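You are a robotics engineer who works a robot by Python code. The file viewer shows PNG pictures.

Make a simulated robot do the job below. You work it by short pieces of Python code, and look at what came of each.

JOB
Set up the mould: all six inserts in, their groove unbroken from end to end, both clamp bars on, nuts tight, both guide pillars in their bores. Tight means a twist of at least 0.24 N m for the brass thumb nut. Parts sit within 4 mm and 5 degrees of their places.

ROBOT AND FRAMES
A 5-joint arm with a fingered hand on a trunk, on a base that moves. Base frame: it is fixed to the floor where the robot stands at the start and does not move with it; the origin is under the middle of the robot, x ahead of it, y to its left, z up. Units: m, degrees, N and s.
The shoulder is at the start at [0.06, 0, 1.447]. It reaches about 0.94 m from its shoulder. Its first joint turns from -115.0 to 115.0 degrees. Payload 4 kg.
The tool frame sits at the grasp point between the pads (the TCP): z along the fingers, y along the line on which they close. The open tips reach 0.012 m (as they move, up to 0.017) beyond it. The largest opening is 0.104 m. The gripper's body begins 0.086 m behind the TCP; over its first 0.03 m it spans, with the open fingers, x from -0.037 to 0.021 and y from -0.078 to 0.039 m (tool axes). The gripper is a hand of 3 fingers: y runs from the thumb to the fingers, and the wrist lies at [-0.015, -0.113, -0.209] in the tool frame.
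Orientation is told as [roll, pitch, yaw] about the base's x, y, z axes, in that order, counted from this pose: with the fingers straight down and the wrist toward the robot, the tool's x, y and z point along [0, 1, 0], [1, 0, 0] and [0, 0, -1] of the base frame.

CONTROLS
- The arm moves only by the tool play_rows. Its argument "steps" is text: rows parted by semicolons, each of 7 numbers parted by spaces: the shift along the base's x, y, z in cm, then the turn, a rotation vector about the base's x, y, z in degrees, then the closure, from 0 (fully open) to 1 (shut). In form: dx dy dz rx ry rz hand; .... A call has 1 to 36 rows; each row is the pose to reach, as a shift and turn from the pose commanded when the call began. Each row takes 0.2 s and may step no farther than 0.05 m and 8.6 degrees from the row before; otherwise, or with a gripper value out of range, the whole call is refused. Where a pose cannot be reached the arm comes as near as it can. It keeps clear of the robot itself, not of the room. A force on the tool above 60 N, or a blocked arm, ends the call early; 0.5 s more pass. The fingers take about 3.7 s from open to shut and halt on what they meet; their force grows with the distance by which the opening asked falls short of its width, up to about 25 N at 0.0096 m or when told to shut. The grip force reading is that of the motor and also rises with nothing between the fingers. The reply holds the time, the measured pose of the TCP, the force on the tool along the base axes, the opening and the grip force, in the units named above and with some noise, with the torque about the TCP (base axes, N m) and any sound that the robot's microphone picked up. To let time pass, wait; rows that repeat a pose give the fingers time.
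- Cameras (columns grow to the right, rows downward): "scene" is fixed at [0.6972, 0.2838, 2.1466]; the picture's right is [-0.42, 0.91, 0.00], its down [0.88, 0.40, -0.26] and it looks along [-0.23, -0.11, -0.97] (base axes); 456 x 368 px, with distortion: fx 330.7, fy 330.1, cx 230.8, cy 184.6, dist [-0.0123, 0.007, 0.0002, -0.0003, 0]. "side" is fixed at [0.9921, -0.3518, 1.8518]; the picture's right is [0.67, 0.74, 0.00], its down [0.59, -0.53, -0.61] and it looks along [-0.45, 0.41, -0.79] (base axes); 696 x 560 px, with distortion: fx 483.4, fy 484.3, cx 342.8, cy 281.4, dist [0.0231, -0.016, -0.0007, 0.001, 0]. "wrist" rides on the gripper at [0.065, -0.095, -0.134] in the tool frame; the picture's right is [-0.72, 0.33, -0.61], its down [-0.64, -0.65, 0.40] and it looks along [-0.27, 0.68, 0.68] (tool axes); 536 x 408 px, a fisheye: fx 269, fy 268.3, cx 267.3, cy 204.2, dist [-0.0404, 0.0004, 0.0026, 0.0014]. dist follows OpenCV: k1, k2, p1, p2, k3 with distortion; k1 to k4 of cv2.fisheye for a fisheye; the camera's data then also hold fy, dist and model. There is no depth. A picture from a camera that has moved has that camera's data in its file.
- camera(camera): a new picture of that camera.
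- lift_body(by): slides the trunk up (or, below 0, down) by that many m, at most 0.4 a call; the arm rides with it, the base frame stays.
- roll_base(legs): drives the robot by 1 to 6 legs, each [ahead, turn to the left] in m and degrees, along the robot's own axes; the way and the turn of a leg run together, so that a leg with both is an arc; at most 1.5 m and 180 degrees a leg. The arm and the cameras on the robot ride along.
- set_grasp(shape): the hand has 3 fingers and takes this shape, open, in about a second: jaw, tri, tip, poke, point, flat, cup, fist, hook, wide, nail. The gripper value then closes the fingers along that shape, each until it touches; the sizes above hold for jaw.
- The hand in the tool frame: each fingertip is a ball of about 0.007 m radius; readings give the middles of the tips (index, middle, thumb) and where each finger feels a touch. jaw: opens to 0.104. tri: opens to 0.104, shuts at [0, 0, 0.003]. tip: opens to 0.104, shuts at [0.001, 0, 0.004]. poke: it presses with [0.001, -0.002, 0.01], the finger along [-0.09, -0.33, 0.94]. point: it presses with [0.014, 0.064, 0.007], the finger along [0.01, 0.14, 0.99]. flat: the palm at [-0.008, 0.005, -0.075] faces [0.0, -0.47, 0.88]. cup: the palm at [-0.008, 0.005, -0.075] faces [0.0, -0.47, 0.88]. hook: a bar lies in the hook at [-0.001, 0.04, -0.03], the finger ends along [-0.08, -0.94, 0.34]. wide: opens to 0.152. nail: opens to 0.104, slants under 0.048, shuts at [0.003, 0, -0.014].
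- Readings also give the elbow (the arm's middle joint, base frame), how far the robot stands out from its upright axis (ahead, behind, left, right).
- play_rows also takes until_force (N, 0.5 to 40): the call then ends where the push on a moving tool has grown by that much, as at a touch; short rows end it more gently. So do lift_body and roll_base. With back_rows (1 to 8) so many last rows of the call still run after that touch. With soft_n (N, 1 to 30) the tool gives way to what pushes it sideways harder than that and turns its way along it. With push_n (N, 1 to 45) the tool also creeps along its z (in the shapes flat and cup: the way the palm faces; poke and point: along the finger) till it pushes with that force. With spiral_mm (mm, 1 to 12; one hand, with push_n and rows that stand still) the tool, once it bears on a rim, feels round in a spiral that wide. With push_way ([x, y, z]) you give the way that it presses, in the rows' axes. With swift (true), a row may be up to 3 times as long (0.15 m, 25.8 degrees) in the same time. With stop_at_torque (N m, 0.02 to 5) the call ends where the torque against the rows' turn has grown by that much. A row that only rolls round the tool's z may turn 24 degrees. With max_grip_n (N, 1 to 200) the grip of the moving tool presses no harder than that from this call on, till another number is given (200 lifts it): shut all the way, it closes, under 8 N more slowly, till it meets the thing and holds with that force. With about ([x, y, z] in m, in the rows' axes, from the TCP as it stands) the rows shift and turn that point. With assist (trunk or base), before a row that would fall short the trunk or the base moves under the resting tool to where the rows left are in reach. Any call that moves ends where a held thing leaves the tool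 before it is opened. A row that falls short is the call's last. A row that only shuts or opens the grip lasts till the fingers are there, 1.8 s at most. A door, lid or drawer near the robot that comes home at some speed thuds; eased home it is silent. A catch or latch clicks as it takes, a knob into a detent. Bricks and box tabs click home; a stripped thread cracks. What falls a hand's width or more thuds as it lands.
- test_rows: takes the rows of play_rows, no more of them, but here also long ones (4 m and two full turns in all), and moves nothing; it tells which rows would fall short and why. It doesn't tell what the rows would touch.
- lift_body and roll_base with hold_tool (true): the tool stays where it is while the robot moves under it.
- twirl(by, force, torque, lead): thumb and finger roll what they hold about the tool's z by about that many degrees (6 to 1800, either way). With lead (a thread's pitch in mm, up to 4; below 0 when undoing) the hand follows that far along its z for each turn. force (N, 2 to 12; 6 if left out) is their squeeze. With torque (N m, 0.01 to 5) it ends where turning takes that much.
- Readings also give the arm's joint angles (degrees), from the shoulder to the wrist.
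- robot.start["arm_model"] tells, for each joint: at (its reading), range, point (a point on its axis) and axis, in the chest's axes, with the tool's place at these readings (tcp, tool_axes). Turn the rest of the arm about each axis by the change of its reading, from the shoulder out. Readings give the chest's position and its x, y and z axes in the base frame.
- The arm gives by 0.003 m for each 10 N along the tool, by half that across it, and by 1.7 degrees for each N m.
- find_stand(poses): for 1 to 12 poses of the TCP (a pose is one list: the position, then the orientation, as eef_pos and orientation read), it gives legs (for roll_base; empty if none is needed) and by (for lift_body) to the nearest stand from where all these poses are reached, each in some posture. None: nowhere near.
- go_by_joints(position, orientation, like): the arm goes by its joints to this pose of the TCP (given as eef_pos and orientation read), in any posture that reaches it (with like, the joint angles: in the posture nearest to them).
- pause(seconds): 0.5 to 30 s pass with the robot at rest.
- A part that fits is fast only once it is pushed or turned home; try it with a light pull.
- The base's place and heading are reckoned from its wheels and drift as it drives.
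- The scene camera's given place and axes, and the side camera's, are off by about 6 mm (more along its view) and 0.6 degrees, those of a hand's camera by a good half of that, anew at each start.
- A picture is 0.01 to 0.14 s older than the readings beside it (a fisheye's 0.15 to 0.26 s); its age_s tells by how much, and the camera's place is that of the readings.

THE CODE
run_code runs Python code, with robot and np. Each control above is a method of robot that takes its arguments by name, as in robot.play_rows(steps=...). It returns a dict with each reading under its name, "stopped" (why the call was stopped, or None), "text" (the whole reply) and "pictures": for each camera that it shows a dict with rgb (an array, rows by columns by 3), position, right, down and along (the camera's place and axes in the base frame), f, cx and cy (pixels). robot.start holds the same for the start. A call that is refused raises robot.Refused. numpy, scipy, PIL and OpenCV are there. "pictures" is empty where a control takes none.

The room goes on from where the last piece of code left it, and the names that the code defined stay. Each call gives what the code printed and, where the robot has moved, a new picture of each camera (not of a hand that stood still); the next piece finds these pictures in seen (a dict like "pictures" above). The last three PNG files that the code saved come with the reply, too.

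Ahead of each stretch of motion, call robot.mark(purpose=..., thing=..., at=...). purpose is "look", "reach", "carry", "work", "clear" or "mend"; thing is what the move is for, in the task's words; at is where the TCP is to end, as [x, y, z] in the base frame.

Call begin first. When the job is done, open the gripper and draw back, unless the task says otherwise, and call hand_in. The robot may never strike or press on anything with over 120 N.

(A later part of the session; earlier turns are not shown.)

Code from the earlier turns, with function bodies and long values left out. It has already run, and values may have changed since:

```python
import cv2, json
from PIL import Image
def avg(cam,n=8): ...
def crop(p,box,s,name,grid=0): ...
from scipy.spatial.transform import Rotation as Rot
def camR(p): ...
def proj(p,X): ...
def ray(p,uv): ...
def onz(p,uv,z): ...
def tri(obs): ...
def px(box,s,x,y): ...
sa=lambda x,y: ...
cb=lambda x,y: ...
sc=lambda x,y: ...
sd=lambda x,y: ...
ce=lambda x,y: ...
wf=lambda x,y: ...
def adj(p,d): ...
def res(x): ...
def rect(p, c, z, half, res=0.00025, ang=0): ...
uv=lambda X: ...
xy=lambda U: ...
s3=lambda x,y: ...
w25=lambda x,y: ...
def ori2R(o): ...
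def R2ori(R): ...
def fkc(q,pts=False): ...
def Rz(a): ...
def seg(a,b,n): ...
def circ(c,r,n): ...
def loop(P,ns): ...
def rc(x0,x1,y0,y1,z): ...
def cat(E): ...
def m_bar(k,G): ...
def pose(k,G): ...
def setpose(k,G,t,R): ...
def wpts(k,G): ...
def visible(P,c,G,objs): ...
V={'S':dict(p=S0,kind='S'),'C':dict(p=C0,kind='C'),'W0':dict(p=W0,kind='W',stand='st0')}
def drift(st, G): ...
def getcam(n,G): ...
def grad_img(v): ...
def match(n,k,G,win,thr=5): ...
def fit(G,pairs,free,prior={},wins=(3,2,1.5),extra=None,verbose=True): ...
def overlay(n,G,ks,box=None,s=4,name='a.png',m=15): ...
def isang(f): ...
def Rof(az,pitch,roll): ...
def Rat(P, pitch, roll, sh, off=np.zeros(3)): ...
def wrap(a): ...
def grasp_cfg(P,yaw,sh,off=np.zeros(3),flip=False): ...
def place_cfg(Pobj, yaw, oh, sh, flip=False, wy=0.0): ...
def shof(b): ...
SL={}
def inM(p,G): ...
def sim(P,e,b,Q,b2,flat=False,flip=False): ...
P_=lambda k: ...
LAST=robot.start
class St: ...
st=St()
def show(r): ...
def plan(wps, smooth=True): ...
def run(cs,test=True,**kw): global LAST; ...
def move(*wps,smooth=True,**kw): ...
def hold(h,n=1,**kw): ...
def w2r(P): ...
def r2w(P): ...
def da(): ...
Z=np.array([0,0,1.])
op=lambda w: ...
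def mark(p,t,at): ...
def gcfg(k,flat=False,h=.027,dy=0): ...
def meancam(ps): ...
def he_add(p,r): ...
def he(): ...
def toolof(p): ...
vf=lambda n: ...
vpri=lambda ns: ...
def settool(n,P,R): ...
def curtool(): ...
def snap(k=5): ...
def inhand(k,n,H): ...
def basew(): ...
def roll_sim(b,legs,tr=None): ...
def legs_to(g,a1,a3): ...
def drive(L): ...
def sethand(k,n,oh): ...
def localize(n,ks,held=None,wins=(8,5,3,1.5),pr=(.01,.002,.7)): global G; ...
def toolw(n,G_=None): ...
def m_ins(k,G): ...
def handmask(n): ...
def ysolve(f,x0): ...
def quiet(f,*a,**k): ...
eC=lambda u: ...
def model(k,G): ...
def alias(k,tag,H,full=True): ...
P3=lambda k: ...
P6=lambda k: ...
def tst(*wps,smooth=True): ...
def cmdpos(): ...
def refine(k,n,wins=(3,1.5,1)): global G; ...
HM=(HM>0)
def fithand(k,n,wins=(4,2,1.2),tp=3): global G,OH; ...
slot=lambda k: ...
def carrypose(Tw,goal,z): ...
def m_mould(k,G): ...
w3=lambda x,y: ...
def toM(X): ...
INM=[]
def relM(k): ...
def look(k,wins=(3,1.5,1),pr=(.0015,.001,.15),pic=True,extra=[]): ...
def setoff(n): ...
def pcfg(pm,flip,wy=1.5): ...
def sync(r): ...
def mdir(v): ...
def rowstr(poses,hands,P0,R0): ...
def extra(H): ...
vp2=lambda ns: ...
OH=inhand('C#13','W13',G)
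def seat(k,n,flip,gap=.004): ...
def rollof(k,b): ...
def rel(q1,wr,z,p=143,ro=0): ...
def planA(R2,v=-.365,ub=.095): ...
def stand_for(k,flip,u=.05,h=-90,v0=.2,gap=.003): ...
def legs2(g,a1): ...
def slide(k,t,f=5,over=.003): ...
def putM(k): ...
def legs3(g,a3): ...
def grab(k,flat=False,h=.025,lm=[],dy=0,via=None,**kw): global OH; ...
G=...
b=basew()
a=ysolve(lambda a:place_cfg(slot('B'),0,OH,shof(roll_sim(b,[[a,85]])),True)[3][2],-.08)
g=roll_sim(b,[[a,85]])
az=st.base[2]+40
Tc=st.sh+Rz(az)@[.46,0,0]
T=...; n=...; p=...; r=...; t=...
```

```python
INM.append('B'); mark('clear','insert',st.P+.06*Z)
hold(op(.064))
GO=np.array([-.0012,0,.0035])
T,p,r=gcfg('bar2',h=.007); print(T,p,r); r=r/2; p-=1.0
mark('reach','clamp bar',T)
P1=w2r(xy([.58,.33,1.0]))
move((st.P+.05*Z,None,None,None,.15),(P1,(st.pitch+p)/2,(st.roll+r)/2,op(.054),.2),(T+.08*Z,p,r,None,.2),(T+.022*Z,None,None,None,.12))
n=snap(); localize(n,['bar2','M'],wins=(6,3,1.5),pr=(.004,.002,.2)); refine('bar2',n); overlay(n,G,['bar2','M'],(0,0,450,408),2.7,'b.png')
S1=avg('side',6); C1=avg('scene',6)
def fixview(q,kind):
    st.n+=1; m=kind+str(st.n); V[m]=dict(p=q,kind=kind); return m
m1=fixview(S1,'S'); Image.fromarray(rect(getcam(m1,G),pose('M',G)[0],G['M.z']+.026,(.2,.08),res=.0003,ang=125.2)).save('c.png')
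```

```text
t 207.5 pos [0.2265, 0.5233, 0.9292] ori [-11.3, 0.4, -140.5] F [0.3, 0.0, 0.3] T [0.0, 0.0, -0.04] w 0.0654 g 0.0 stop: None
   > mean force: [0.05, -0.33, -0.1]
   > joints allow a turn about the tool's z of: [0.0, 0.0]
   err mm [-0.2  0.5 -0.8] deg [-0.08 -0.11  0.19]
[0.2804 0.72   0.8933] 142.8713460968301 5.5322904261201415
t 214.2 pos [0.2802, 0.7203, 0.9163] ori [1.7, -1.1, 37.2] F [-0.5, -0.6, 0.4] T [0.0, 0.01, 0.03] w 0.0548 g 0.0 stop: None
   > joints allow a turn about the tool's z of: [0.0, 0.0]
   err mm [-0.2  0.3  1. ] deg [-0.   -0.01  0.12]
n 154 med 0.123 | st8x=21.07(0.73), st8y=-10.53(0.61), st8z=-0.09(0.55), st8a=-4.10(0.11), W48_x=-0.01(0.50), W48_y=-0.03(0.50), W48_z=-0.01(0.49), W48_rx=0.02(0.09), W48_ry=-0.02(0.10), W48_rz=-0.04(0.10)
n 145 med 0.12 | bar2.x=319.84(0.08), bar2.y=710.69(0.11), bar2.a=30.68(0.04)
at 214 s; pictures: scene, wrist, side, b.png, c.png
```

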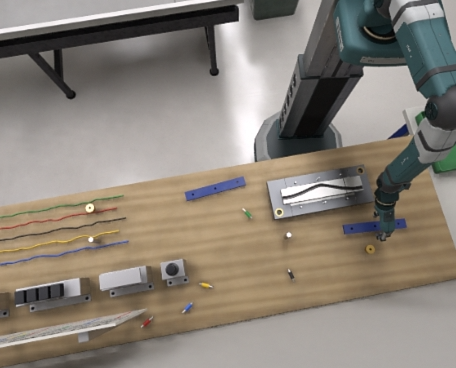

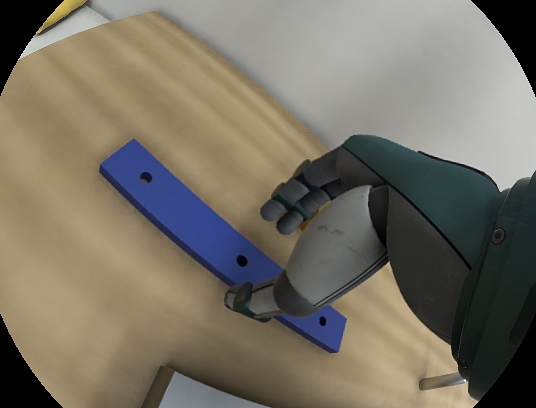

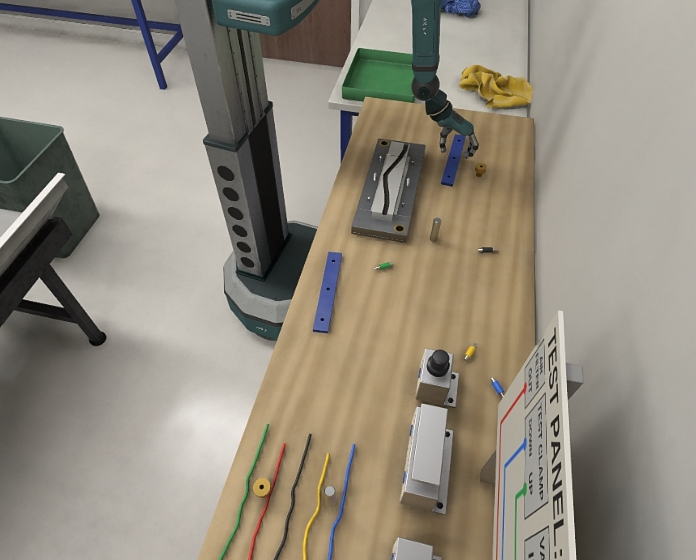

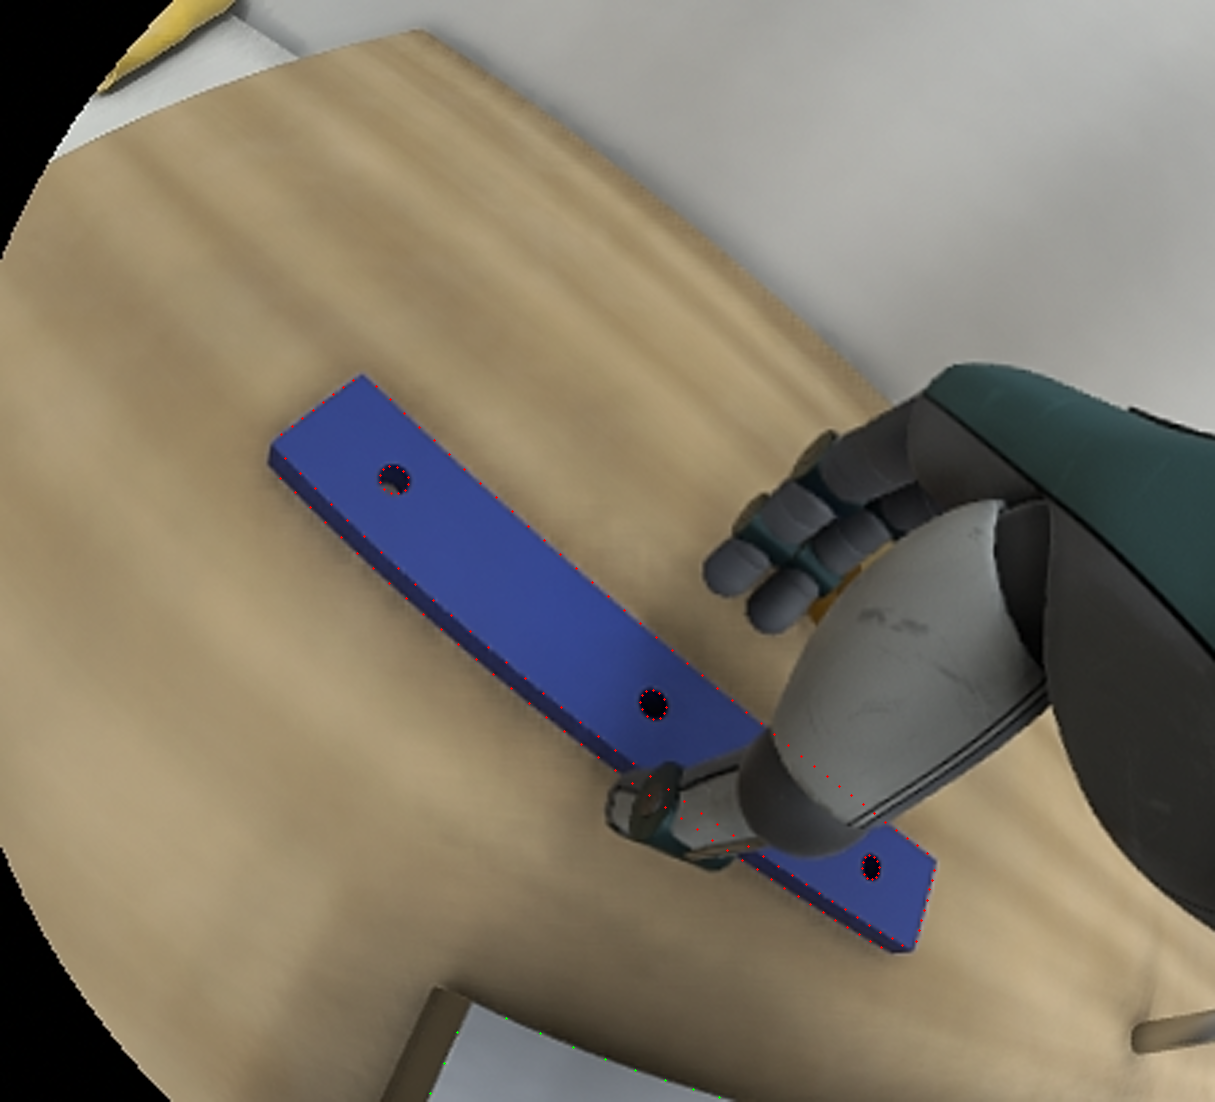

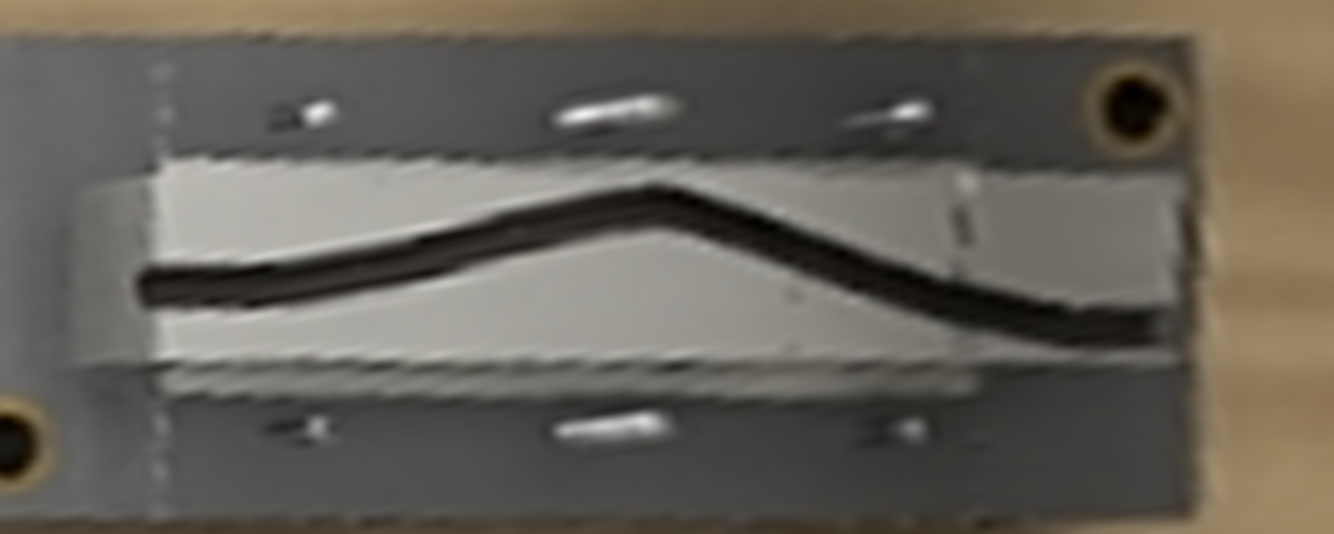

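```python
setoff(n)
T,_,_=gcfg('bar2',h=.007); T=T+st.off
move((T+.006*Z,None,None,None,.025),(T-.008*Z,None,None,None,.01),until_force=4,smooth=False)
print(st.P,T)
hold(1,1)
n=snap(); localize(n,['M'],wins=(3,1.5),pr=(.001,.001,.1)); OH=inhand('bar2',n,G)
def fithand(k,n,wins=(4,2,1.2),tp=3):
    global G,OH
    m=V[n]['mask']; V[n]['mask']=(m|HM) if k.startswith('bar') else HM
    sethand(k,n,OH); G=fit(G,[(n,k)],P6(k),{k+'.rx':tp,k+'.ry':tp},wins=wins); OH=inhand(k,n,G); V[n]['mask']=m
    print('in hand',(OH[0]*1e3).round(2),Rot.from_matrix(OH[1]).as_euler('xyz',degrees=True).round(2))
fithand('bar2',n,wins=(8,4,2,1)); overlay(n,G,['bar2','M'],(60,80,400,400),3.4,'b.png')
```

```text
off [ 0.  -0.1 -0.5]
t 216.4 pos [0.2801, 0.7225, 0.8932] ori [1.8, -1.0, 37.2] F [0.0, 1.3, 1.0] T [0.0, 0.02, 0.02] w 0.0544 g 0.1 stop: stopped in row 9: the force on the tool changed by as much as was asked; the commanded pose now lies on the row's line, as far along as the tool got
   > touch: [-, -, [0.0044, -0.0389, 0.0124]]
   > joints allow a turn about the tool's z of: [0.0, 0.0]
   > stopped in row 9: the force on the tool changed by as much as was asked; the commanded pose now lies on the row's line, as far along as the tool got
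[0.2807 0.7226 0.8923] [0.2803 0.7219 0.8925]
t 218.2 pos [0.2799, 0.7226, 0.8931] ori [1.8, -1.0, 37.3] F [0.1, 0.9, 0.9] T [0.0, 0.02, 0.02] w 0.028 g 25.2 stop: None
   > mean force: [0.1, -0.04, 0.73]
   > touch: [[0.0047, 0.0168, 0.0037], [-0.0113, 0.0161, 0.0032], [0.0005, -0.0188, 0.003]]
   > joints allow a turn about the tool's z of: [0.0, 0.0]
   err mm [-0.8 -0.   0.8] deg [-0.03  0.02  0.18]
n 4 med 0.023 | st8x=21.28(0.60), st8y=-10.14(0.59), st8z=-0.07(0.95), st8a=-4.11(0.10), W50_x=0.05(0.46), W50_y=0.10(0.46), W50_z=-0.02(0.49), W50_rx=0.01(0.12), W50_ry=-0.01(0.12), W50_rz=0.01(0.12)
n 135 med 0.123 | bar2.x=319.32(0.14), bar2.y=710.90(0.18), bar2.z=883.07(0.18), bar2.a=30.74(0.11), bar2.rx=0.01(0.15), bar2.ry=0.20(0.33)
in hand [-1.52 -1.51  9.49] [178.16  -1.15  92.39]
at 218 s; pictures: scene, wrist, side, b.png
```

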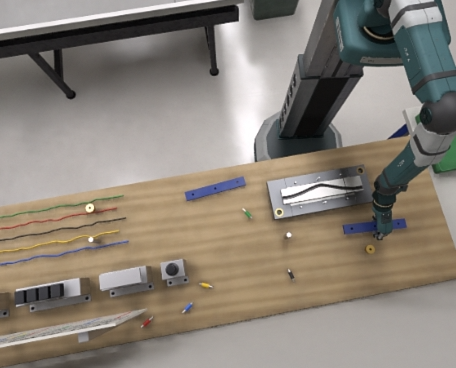

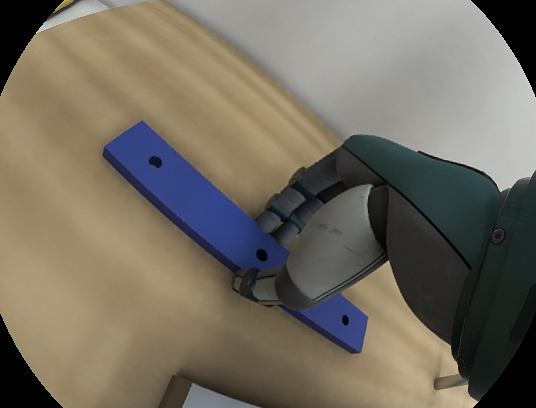

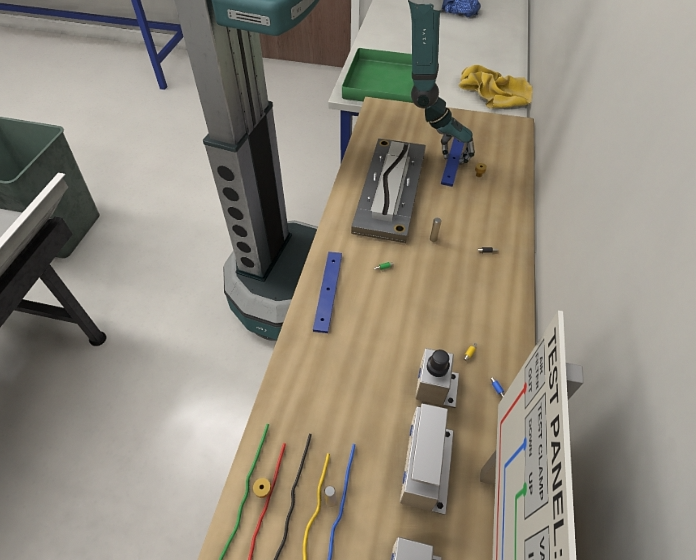

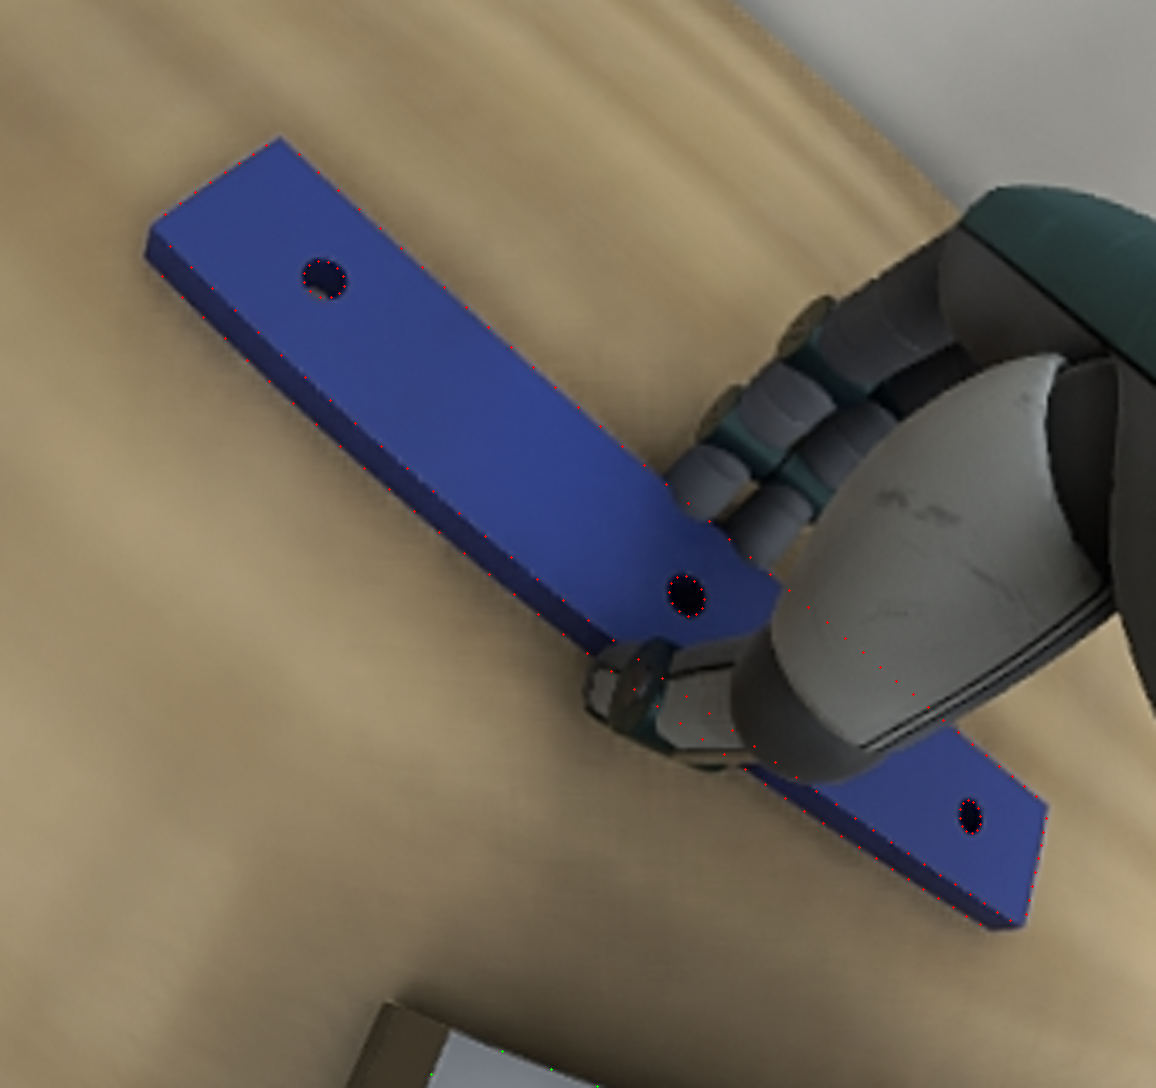

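```python
ims=[]
for m in('W48',n):
    cam=getcam(m,G); P,R=toolw(m); bx=(215,185,315,325); s=7
    o=cv2.resize(V[m]['p']['rgb'][bx[1]:bx[3],bx[0]:bx[2]],None,fx=s,fy=s,interpolation=cv2.INTER_CUBIC)
    o=(255*(o/255.)**.7).astype(np.uint8)
    tips=np.array(V[m]['tips'])
    if m==n: tips[:2,1]=.0235; tips[2,1]=-.026
    for tp in tips:
        X=P+R@tp; u=proj(cam,X)[0]; rr=269*.007/np.linalg.norm(X-cam['position']); cv2.circle(o,(int((u[0]-bx[0]+.5)*s),int((u[1]-bx[1]+.5)*s)),int(rr*s),(255,0,0),1)
    if m!=n:
        u=proj(cam,P+R@[.0044,-.0389,.0124])[0]; cv2.circle(o,(int((u[0]-bx[0]+.5)*s),int((u[1]-bx[1]+.5)*s)),3,(0,255,0),-1)
    ims.append(o)
Image.fromarray(np.hstack(ims)).save('a.png'); print(LAST['fingertips'])
H=fit(G,[(n,'bar2'),('W48','bar2')],P6('bar2')+['bart','barr','barw']+vf('W48'),vp2(['W48']),wins=(2,1))
```

```text
[[0.0046, 0.0209, 0.0042], [-0.0111, 0.0209, 0.0037], [0.0002, -0.0238, 0.0027]]
n 278 med 0.112 | bar2.x=319.34(0.16), bar2.y=711.02(0.13), bar2.z=882.94(0.37), bar2.a=30.70(0.08), bar2.rx=-0.06(0.10), bar2.ry=0.47(0.85), bart=9.42(0.32), barr=4.35(0.07), barw=18.13(0.20), W48_x=-0.59(0.35), W48_y=-0.12(0.43), W48_z=0.51(0.34), W48_rx=-0.02(0.10), W48_ry=0.01(0.12), W48_rz=0.02(0.07)
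at 218 s; pictures: a.png
```

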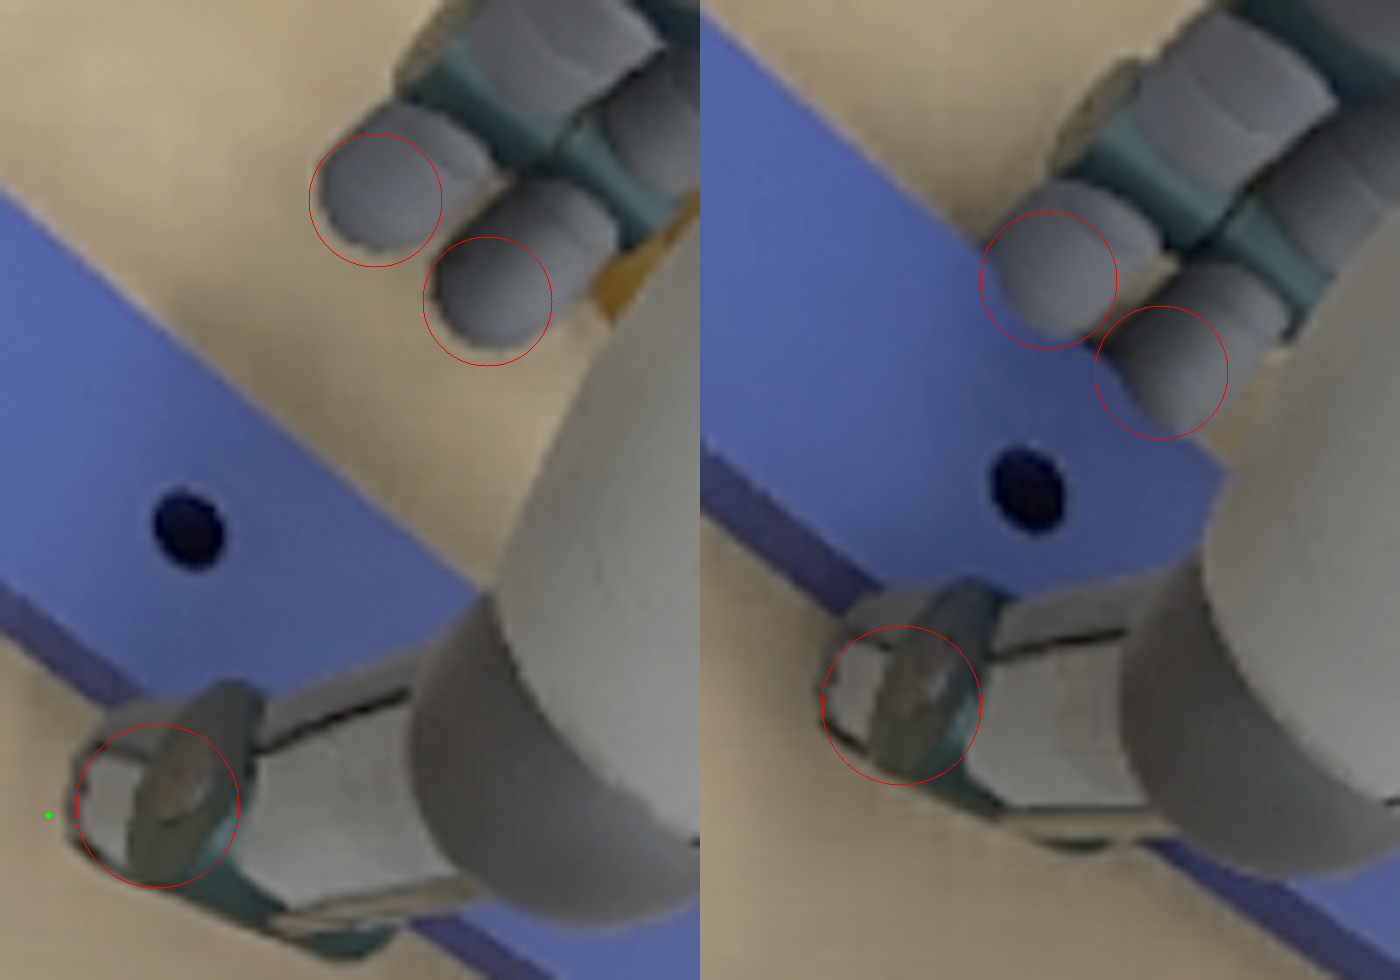

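```python
G['barr']=.0043
mark('carry','clamp bar',w2r(inM([.048,0,.034],G)))
move((st.P+.012*Z,None,None,None,.03),(st.P+.06*Z,None,None,None,.08))
n=snap(); localize(n,['M'],'bar2',wins=(3,1.5),pr=(.001,.001,.1)); fithand('bar2',n,wins=(8,4,2,1)); overlay(n,G,['bar2','M'],(60,80,400,400),3.4,'b.png')
```

```text
t 220.0 pos [0.2797, 0.7224, 0.9519] ori [1.9, -1.0, 37.2] F [-0.4, 0.3, -5.8] T [0.01, -0.02, -0.01] w 0.0262 g 25.2 stop: None
   > touch: [[0.0062, 0.0174, 0.0051], [-0.01, 0.0146, 0.0042], [0.0, -0.0193, 0.0026]]
   > joints allow a turn about the tool's z of: [0.0, 0.0]
   err mm [-1.  -0.2 -0.4] deg [0.05 0.08 0.09]
n 11 med 0.005 | st8x=21.14(0.60), st8y=-9.92(0.58), st8z=-0.07(0.98), st8a=-4.11(0.09), W51_x=-0.03(0.46), W51_y=0.06(0.46), W51_z=-0.02(0.50), W51_rx=0.01(0.11), W51_ry=0.01(0.11), W51_rz=0.01(0.12)
n 135 med 0.121 | bar2.x=318.71(0.13), bar2.y=710.98(0.16), bar2.z=941.57(0.17), bar2.a=30.46(0.11), bar2.rx=1.19(0.14), bar2.ry=-0.16(0.36)
in hand [-1.44 -1.71 10.37] [179.28  -0.77  92.62]
at 220 s; pictures: scene, wrist, side, b.png
```

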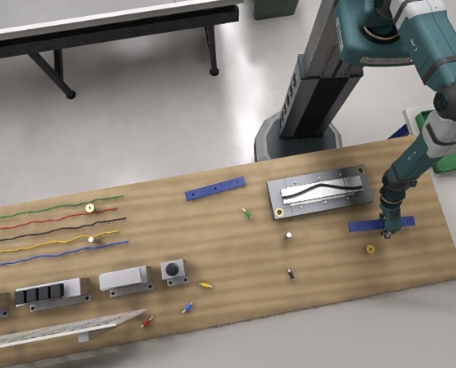

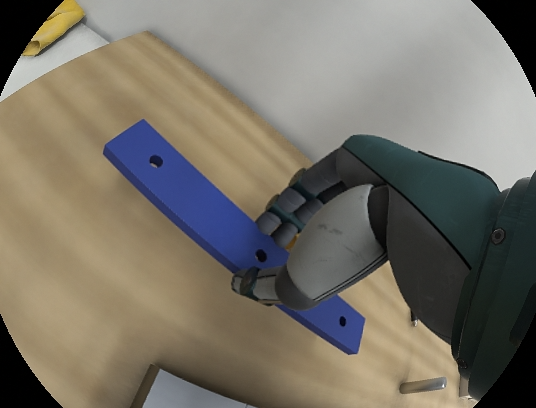

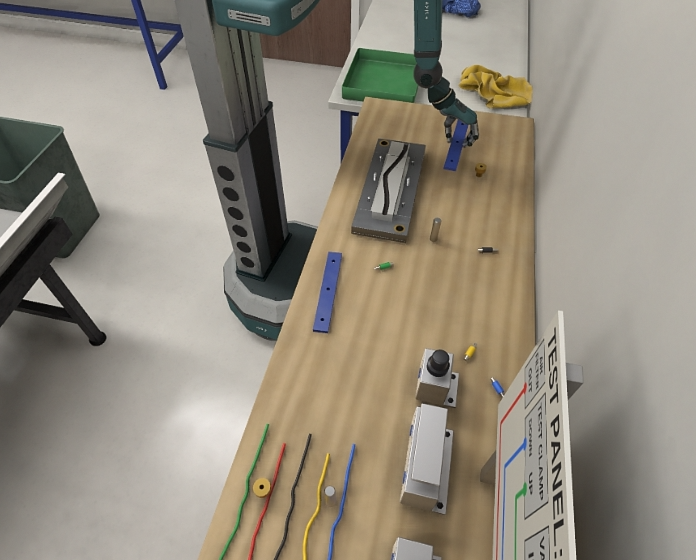

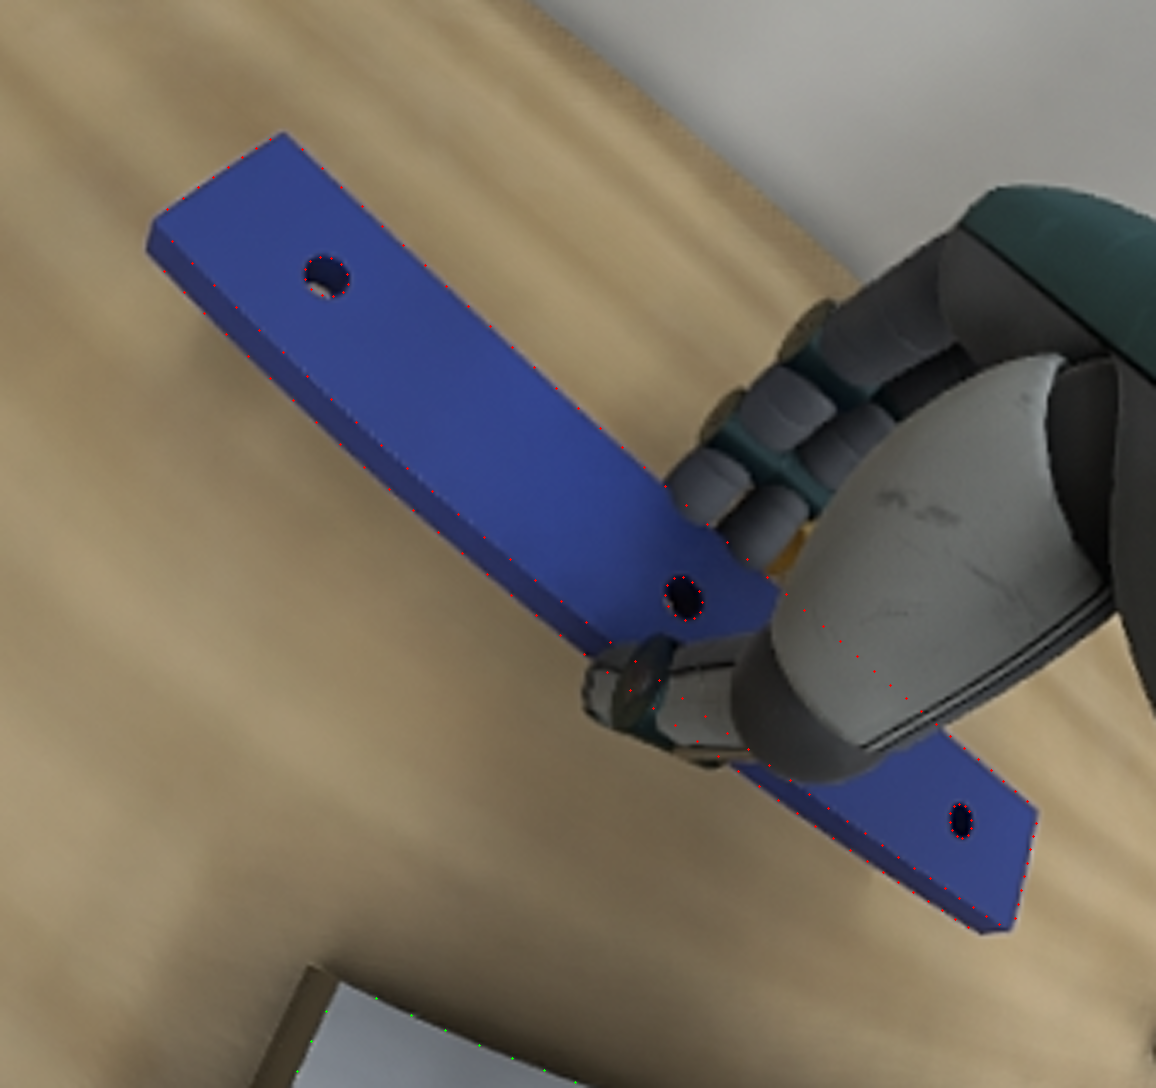

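```python
def Ry(a): return Rot.from_euler('y',a,degrees=True).as_matrix()
def bcfg(sx,z,al=10,wy=10,sh=None,dx=0):
    oh=(OH[0],OH[1]@Ry(-sx*al)); Pw=inM([sx*(G['sx']-.0004)+dx,0,z],G)
    if sh is not None: return place_cfg(Pw,G['M.a'],oh,sh,False,0)
    T,p,r,eu=place_cfg(w2r(Pw),G['M.a']-da(),oh,st.sh,False,wy); print('plan tilt/yaw',(eu-[0,0,G['M.a']-da()]).round(2),'pitch %.1f roll %.1f'%(p,r)); return T+st.off,p,r
L4=(.10,ysolve(lambda v:bcfg(1,.03,sh=shof((.10,v,-80)))[3][2],.2),-80); print(L4); L=legs2(L4,.01)
az=st.base[2]+30; Tc=st.sh+Rz(az)@[.45,0,0]; Tc[2]=.975; print(uv(r2w(Tc)))
move((Tc,None,None,None,.2))
drive(L)
st.off=np.zeros(3); T,p,r=bcfg(1,.038)
move((T+.015*Z+mdir([0,-.05,0]),p,r,None,.2),(T,None,None,None,.1))
n,t,e=look('bar2',wins=(10,6,3,1.5,1),pr=(.008,.002,.6),pic=False); overlay(n,G,['bar2','M'],(0,60,420,408),3,'b.png'); print(basew())
setoff(n); bcfg(1,.03)
```

```text
(0.1, np.float64(0.22734949392385714), -80)
[[0.01, -73.38], [0.1564, 0.0]] [  0.1      0.2273 -80.7884]
[0.5446 0.553  0.9749]
t 221.8 pos [0.0881, 0.7612, 0.9757] ori [1.4, -1.3, 57.5] F [-0.9, 0.3, -5.7] T [0.03, 0.03, 0.01] w 0.0262 g 25.1 stop: None
   > touch: [[0.0052, 0.0168, 0.0043], [-0.0097, 0.0159, 0.004], [0.0001, -0.0193, 0.0027]]
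   > joints allow a turn about the tool's z of: [0.0, 0.0]
   err mm [ 1.8 -0.2  0.7] deg [ 0.   -0.49  0.28]
t 226.7 pos [0.4275, 0.0808, 0.9729] ori [1.6, -1.3, -17.6] F [-0.2, -1.2, -7.4] T [0.0, -0.02, 0.01] w 0.026 g 25.6 stop: None
   > touch: [[0.0049, 0.0173, 0.004], [-0.0115, 0.0162, 0.0054], [-0.0005, -0.0185, 0.0029]]
base [  0.0961   0.2268 -82.0084] [-27.7, 68.3, 0.0, 117.6, 0.0, -44.2, 2.6]
plan tilt/yaw [0.09 0.01 0.  ] pitch 152.2 roll 2.6
t 230.1 pos [0.3032, 0.5107, 0.9589] ori [1.3, 9.4, 41.8] F [-0.5, 0.3, -5.8] T [0.01, 0.01, 0.02] w 0.0262 g 24.8 stop: None
   > touch: [[0.0074, 0.0162, 0.0032], [-0.0111, 0.0157, 0.0039], [-0.0001, -0.0196, 0.0036]]
   > joints allow a turn about the tool's z of: [0.0, 0.0]
   err mm [ 0.8  0.  -0.8] deg [-0.1   0.19 -0.19]
n 250 med 0.19 | st9x=23.55(0.58), st9y=-12.67(0.62), st9z=0.20(0.50), st9a=-4.32(0.12), W52_x=0.01(0.50), W52_y=-0.01(0.50), W52_z=0.01(0.49), W52_rx=-0.07(0.08), W52_ry=-0.02(0.08), W52_rz=-0.01(0.12)
n 133 med 0.081 | bar2.x=327.12(0.11), bar2.y=494.09(0.14), bar2.z=949.69(0.20), bar2.a=37.69(0.11), bar2.rx=1.26(0.15), bar2.ry=10.27(0.39)
in hand [-0.91 -1.8  10.29] [-179.97   -0.96   89.88]
bar2 in mould mm [48.16 -3.69 38.01] slot y 0.0 deg [ 1.26 10.27  2.49]
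[  0.0966   0.2247 -82.2166]
off [-0.5  0.2  0.4]
plan tilt/yaw [2.6  0.22 0.01] pitch 152.2 roll 5.5
at 230 s; pictures: scene, wrist, side, b.png
```

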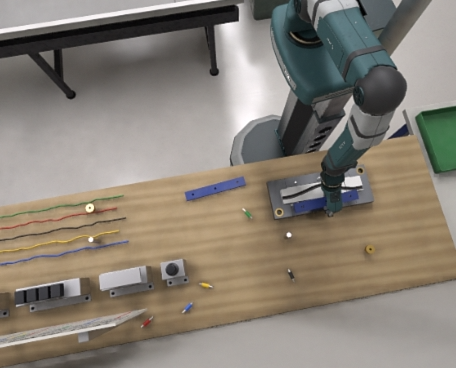

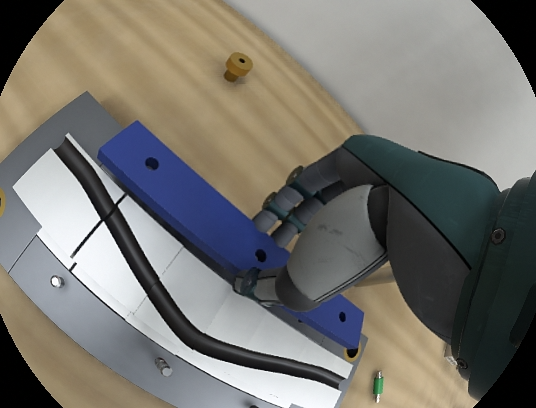

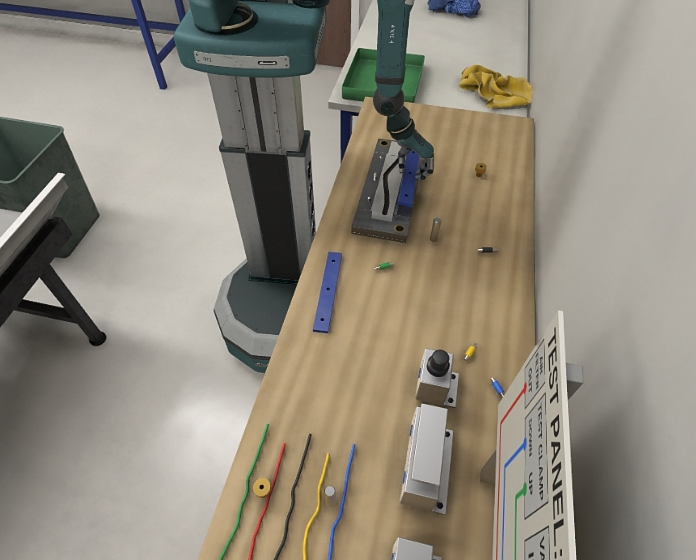

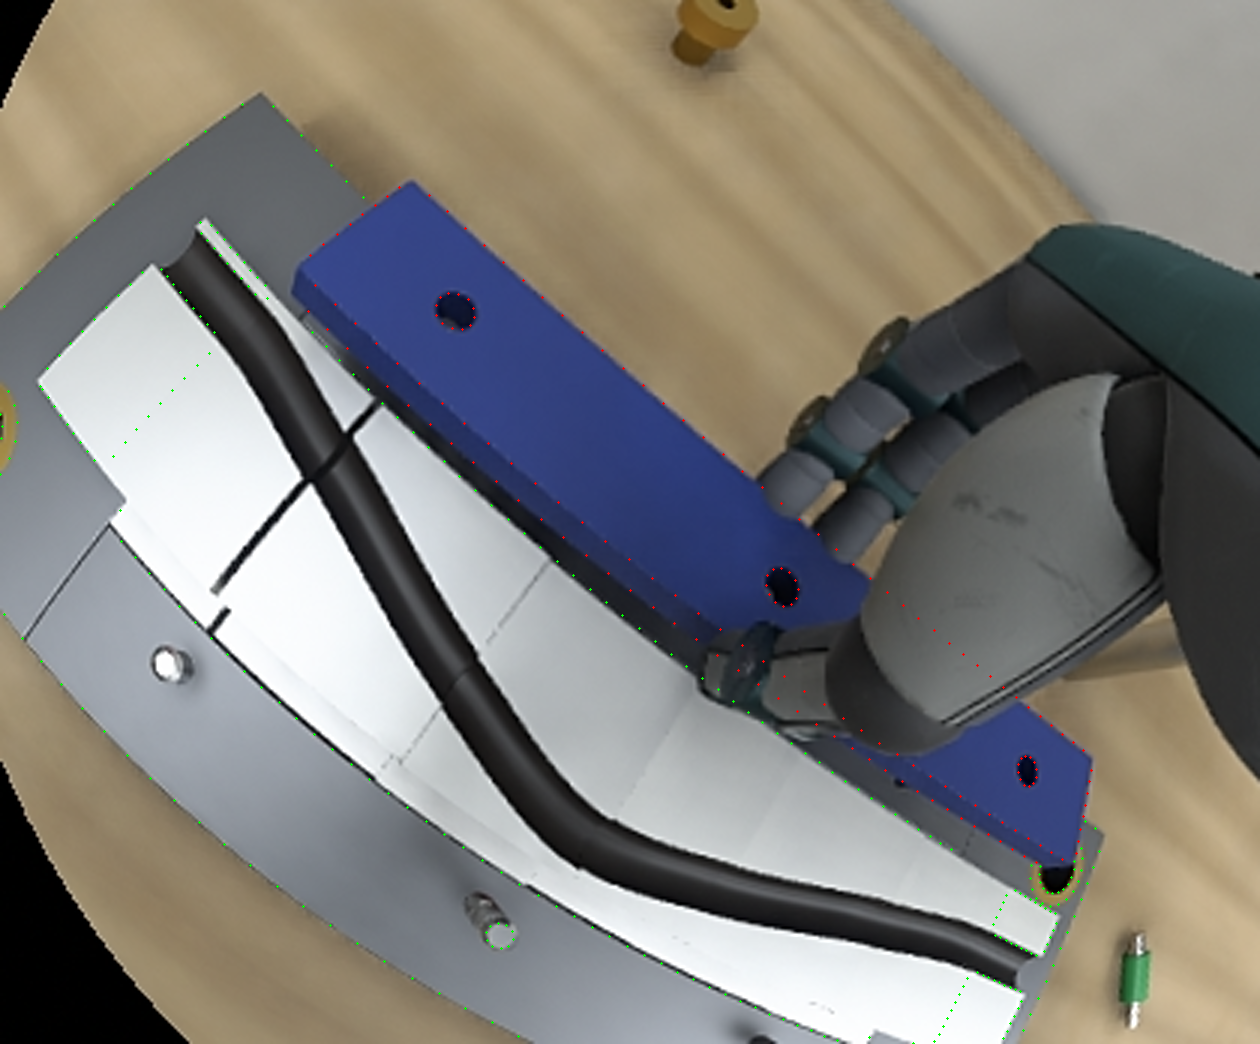

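```python
def holes(k):
    t,R=pose(k,G); h=toM(np.array([t+R@[0,y*G['bary'],0] for y in(-1,0,1)])); print('holes (bottom) mm',(h*1e3).round(1).tolist()); return h
T,p,r=bcfg(1,.030)
move((T,p,r,None,.02),smooth=False)
n,t,e=look('bar2',pic=False); h=holes('bar2'); overlay(n,G,['bar2','M'],(0,60,420,408),3,'b.png')
```

```text
plan tilt/yaw [2.6  0.22 0.01] pitch 152.2 roll 5.5
t 231.2 pos [0.2997, 0.5132, 0.9508] ori [2.4, 9.2, 39.8] F [-0.1, -0.2, -6.2] T [-0.02, -0.02, 0.0] w 0.0266 g 24.7 stop: None
   > touch: [[0.007, 0.0173, 0.0039], [-0.0104, 0.016, 0.0026], [0.0019, -0.0194, 0.0029]]
   > joints allow a turn about the tool's z of: [0.0, 0.0]
   err mm [-0.1  0.3 -1. ] deg [-0.11 -0.16 -0.06]
n 265 med 0.141 | st9x=22.95(0.53), st9y=-11.66(0.55), st9z=-0.16(0.46), st9a=-4.28(0.09), W53_x=-0.07(0.48), W53_y=0.11(0.48), W53_z=-0.04(0.45), W53_rx=0.05(0.07), W53_ry=0.06(0.07), W53_rz=0.03(0.09)
n 135 med 0.108 | bar2.x=322.71(0.12), bar2.y=498.56(0.15), bar2.z=941.35(0.20), bar2.a=32.15(0.11), bar2.rx=0.30(0.16), bar2.ry=9.83(0.36)
in hand [-0.58 -2.13 10.08] [178.29  -0.45  93.43]
bar2 in mould mm [47.14  2.5  29.67] slot y 0.0 deg [ 0.3   9.83 -3.06]
holes (bottom) mm [[42.3, -87.3, 29.2], [47.1, 2.5, 29.7], [52.0, 92.3, 30.1]]
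at 231 s; pictures: scene, wrist, side, b.png
```

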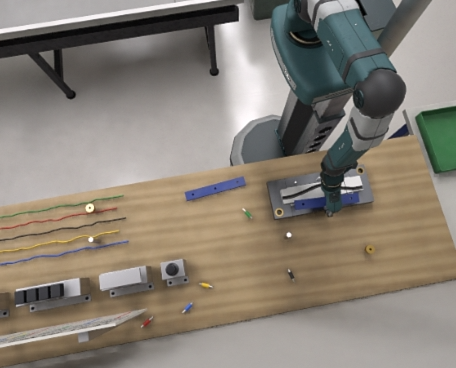

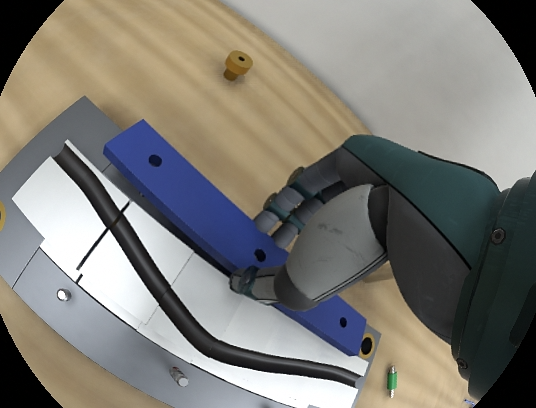

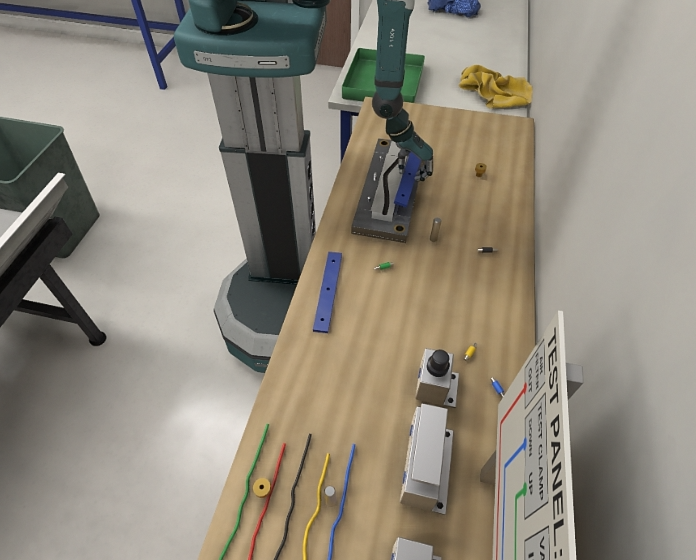

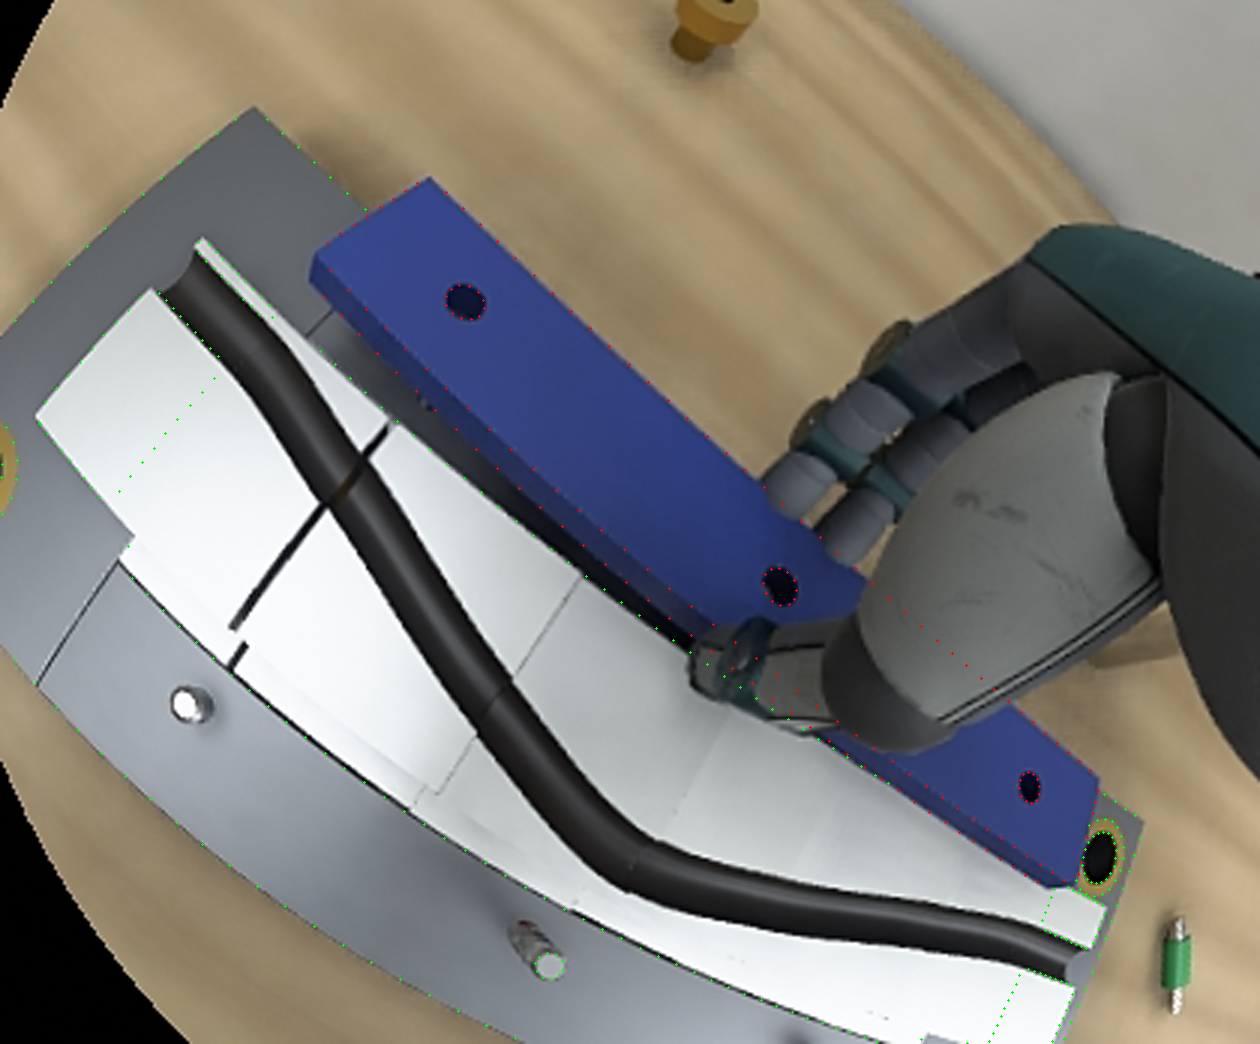

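```python
def wait(s):
    global LAST
    LAST=robot.pause(seconds=s); show(LAST)
for s in(1.0,.5):
    wait(s); n,t,e=look('bar2',pic=False); h=holes('bar2')
overlay(n,G,['bar2','M'],(0,60,420,408),3,'b.png')
```

```text
t 232.2 pos [0.2997, 0.5131, 0.9508] ori [2.4, 9.2, 39.8] F [-0.7, -0.4, -6.6] T [0.03, -0.02, 0.02] w 0.0267 g 25.7 stop: None
   > mean force: [-0.02, 0.22, -6.35]
   > touch: [[0.0072, 0.0173, 0.0043], [-0.0101, 0.0162, 0.0031], [0.0015, -0.0195, 0.0032]]
n 252 med 0.158 | st9x=22.69(0.53), st9y=-11.54(0.55), st9z=-0.49(0.46), st9a=-4.26(0.09), W54_x=-0.03(0.48), W54_y=0.01(0.48), W54_z=-0.12(0.45), W54_rx=0.05(0.07), W54_ry=0.06(0.07), W54_rz=0.02(0.09)
n 136 med 0.104 | bar2.x=322.65(0.12), bar2.y=498.31(0.14), bar2.z=940.94(0.19), bar2.a=32.24(0.11), bar2.rx=-0.29(0.16), bar2.ry=9.74(0.36)
in hand [-0.85 -2.1  10.07] [177.69  -0.36  93.35]
bar2 in mould mm [46.94  2.33 29.26] slot y 0.0 deg [-0.29  9.74 -2.97]
holes (bottom) mm [[42.4, -87.5, 29.7], [46.9, 2.3, 29.3], [51.5, 92.1, 28.8]]
t 232.7 pos [0.2997, 0.5132, 0.9508] ori [2.4, 9.2, 39.8] F [0.6, 0.1, -6.7] T [0.05, 0.01, -0.01] w 0.0266 g 25.0 stop: None
   > mean force: [0.22, -0.02, -6.62]
   > touch: [[0.0071, 0.0166, 0.0038], [-0.0114, 0.0152, 0.0029], [0.0, -0.0199, 0.0029]]
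n 251 med 0.154 | st9x=22.69(0.53), st9y=-11.55(0.56), st9z=-0.48(0.46), st9a=-4.25(0.09), W55_x=0.00(0.48), W55_y=-0.00(0.48), W55_z=-0.12(0.45), W55_rx=0.04(0.07), W55_ry=0.07(0.07), W55_rz=0.01(0.09)
n 135 med 0.106 | bar2.x=322.86(0.12), bar2.y=498.07(0.14), bar2.z=940.95(0.19), bar2.a=33.09(0.11), bar2.rx=-0.12(0.16), bar2.ry=9.90(0.36)
in hand [-1.15 -2.07 10.04] [177.71  -0.54  92.51]
bar2 in mould mm [46.97  2.02 29.27] slot y 0.0 deg [-0.12  9.9  -2.11]
holes (bottom) mm [[43.7, -87.8, 29.5], [47.0, 2.0, 29.3], [50.3, 91.9, 29.1]]
at 233 s; pictures: scene, wrist, side, b.png
```

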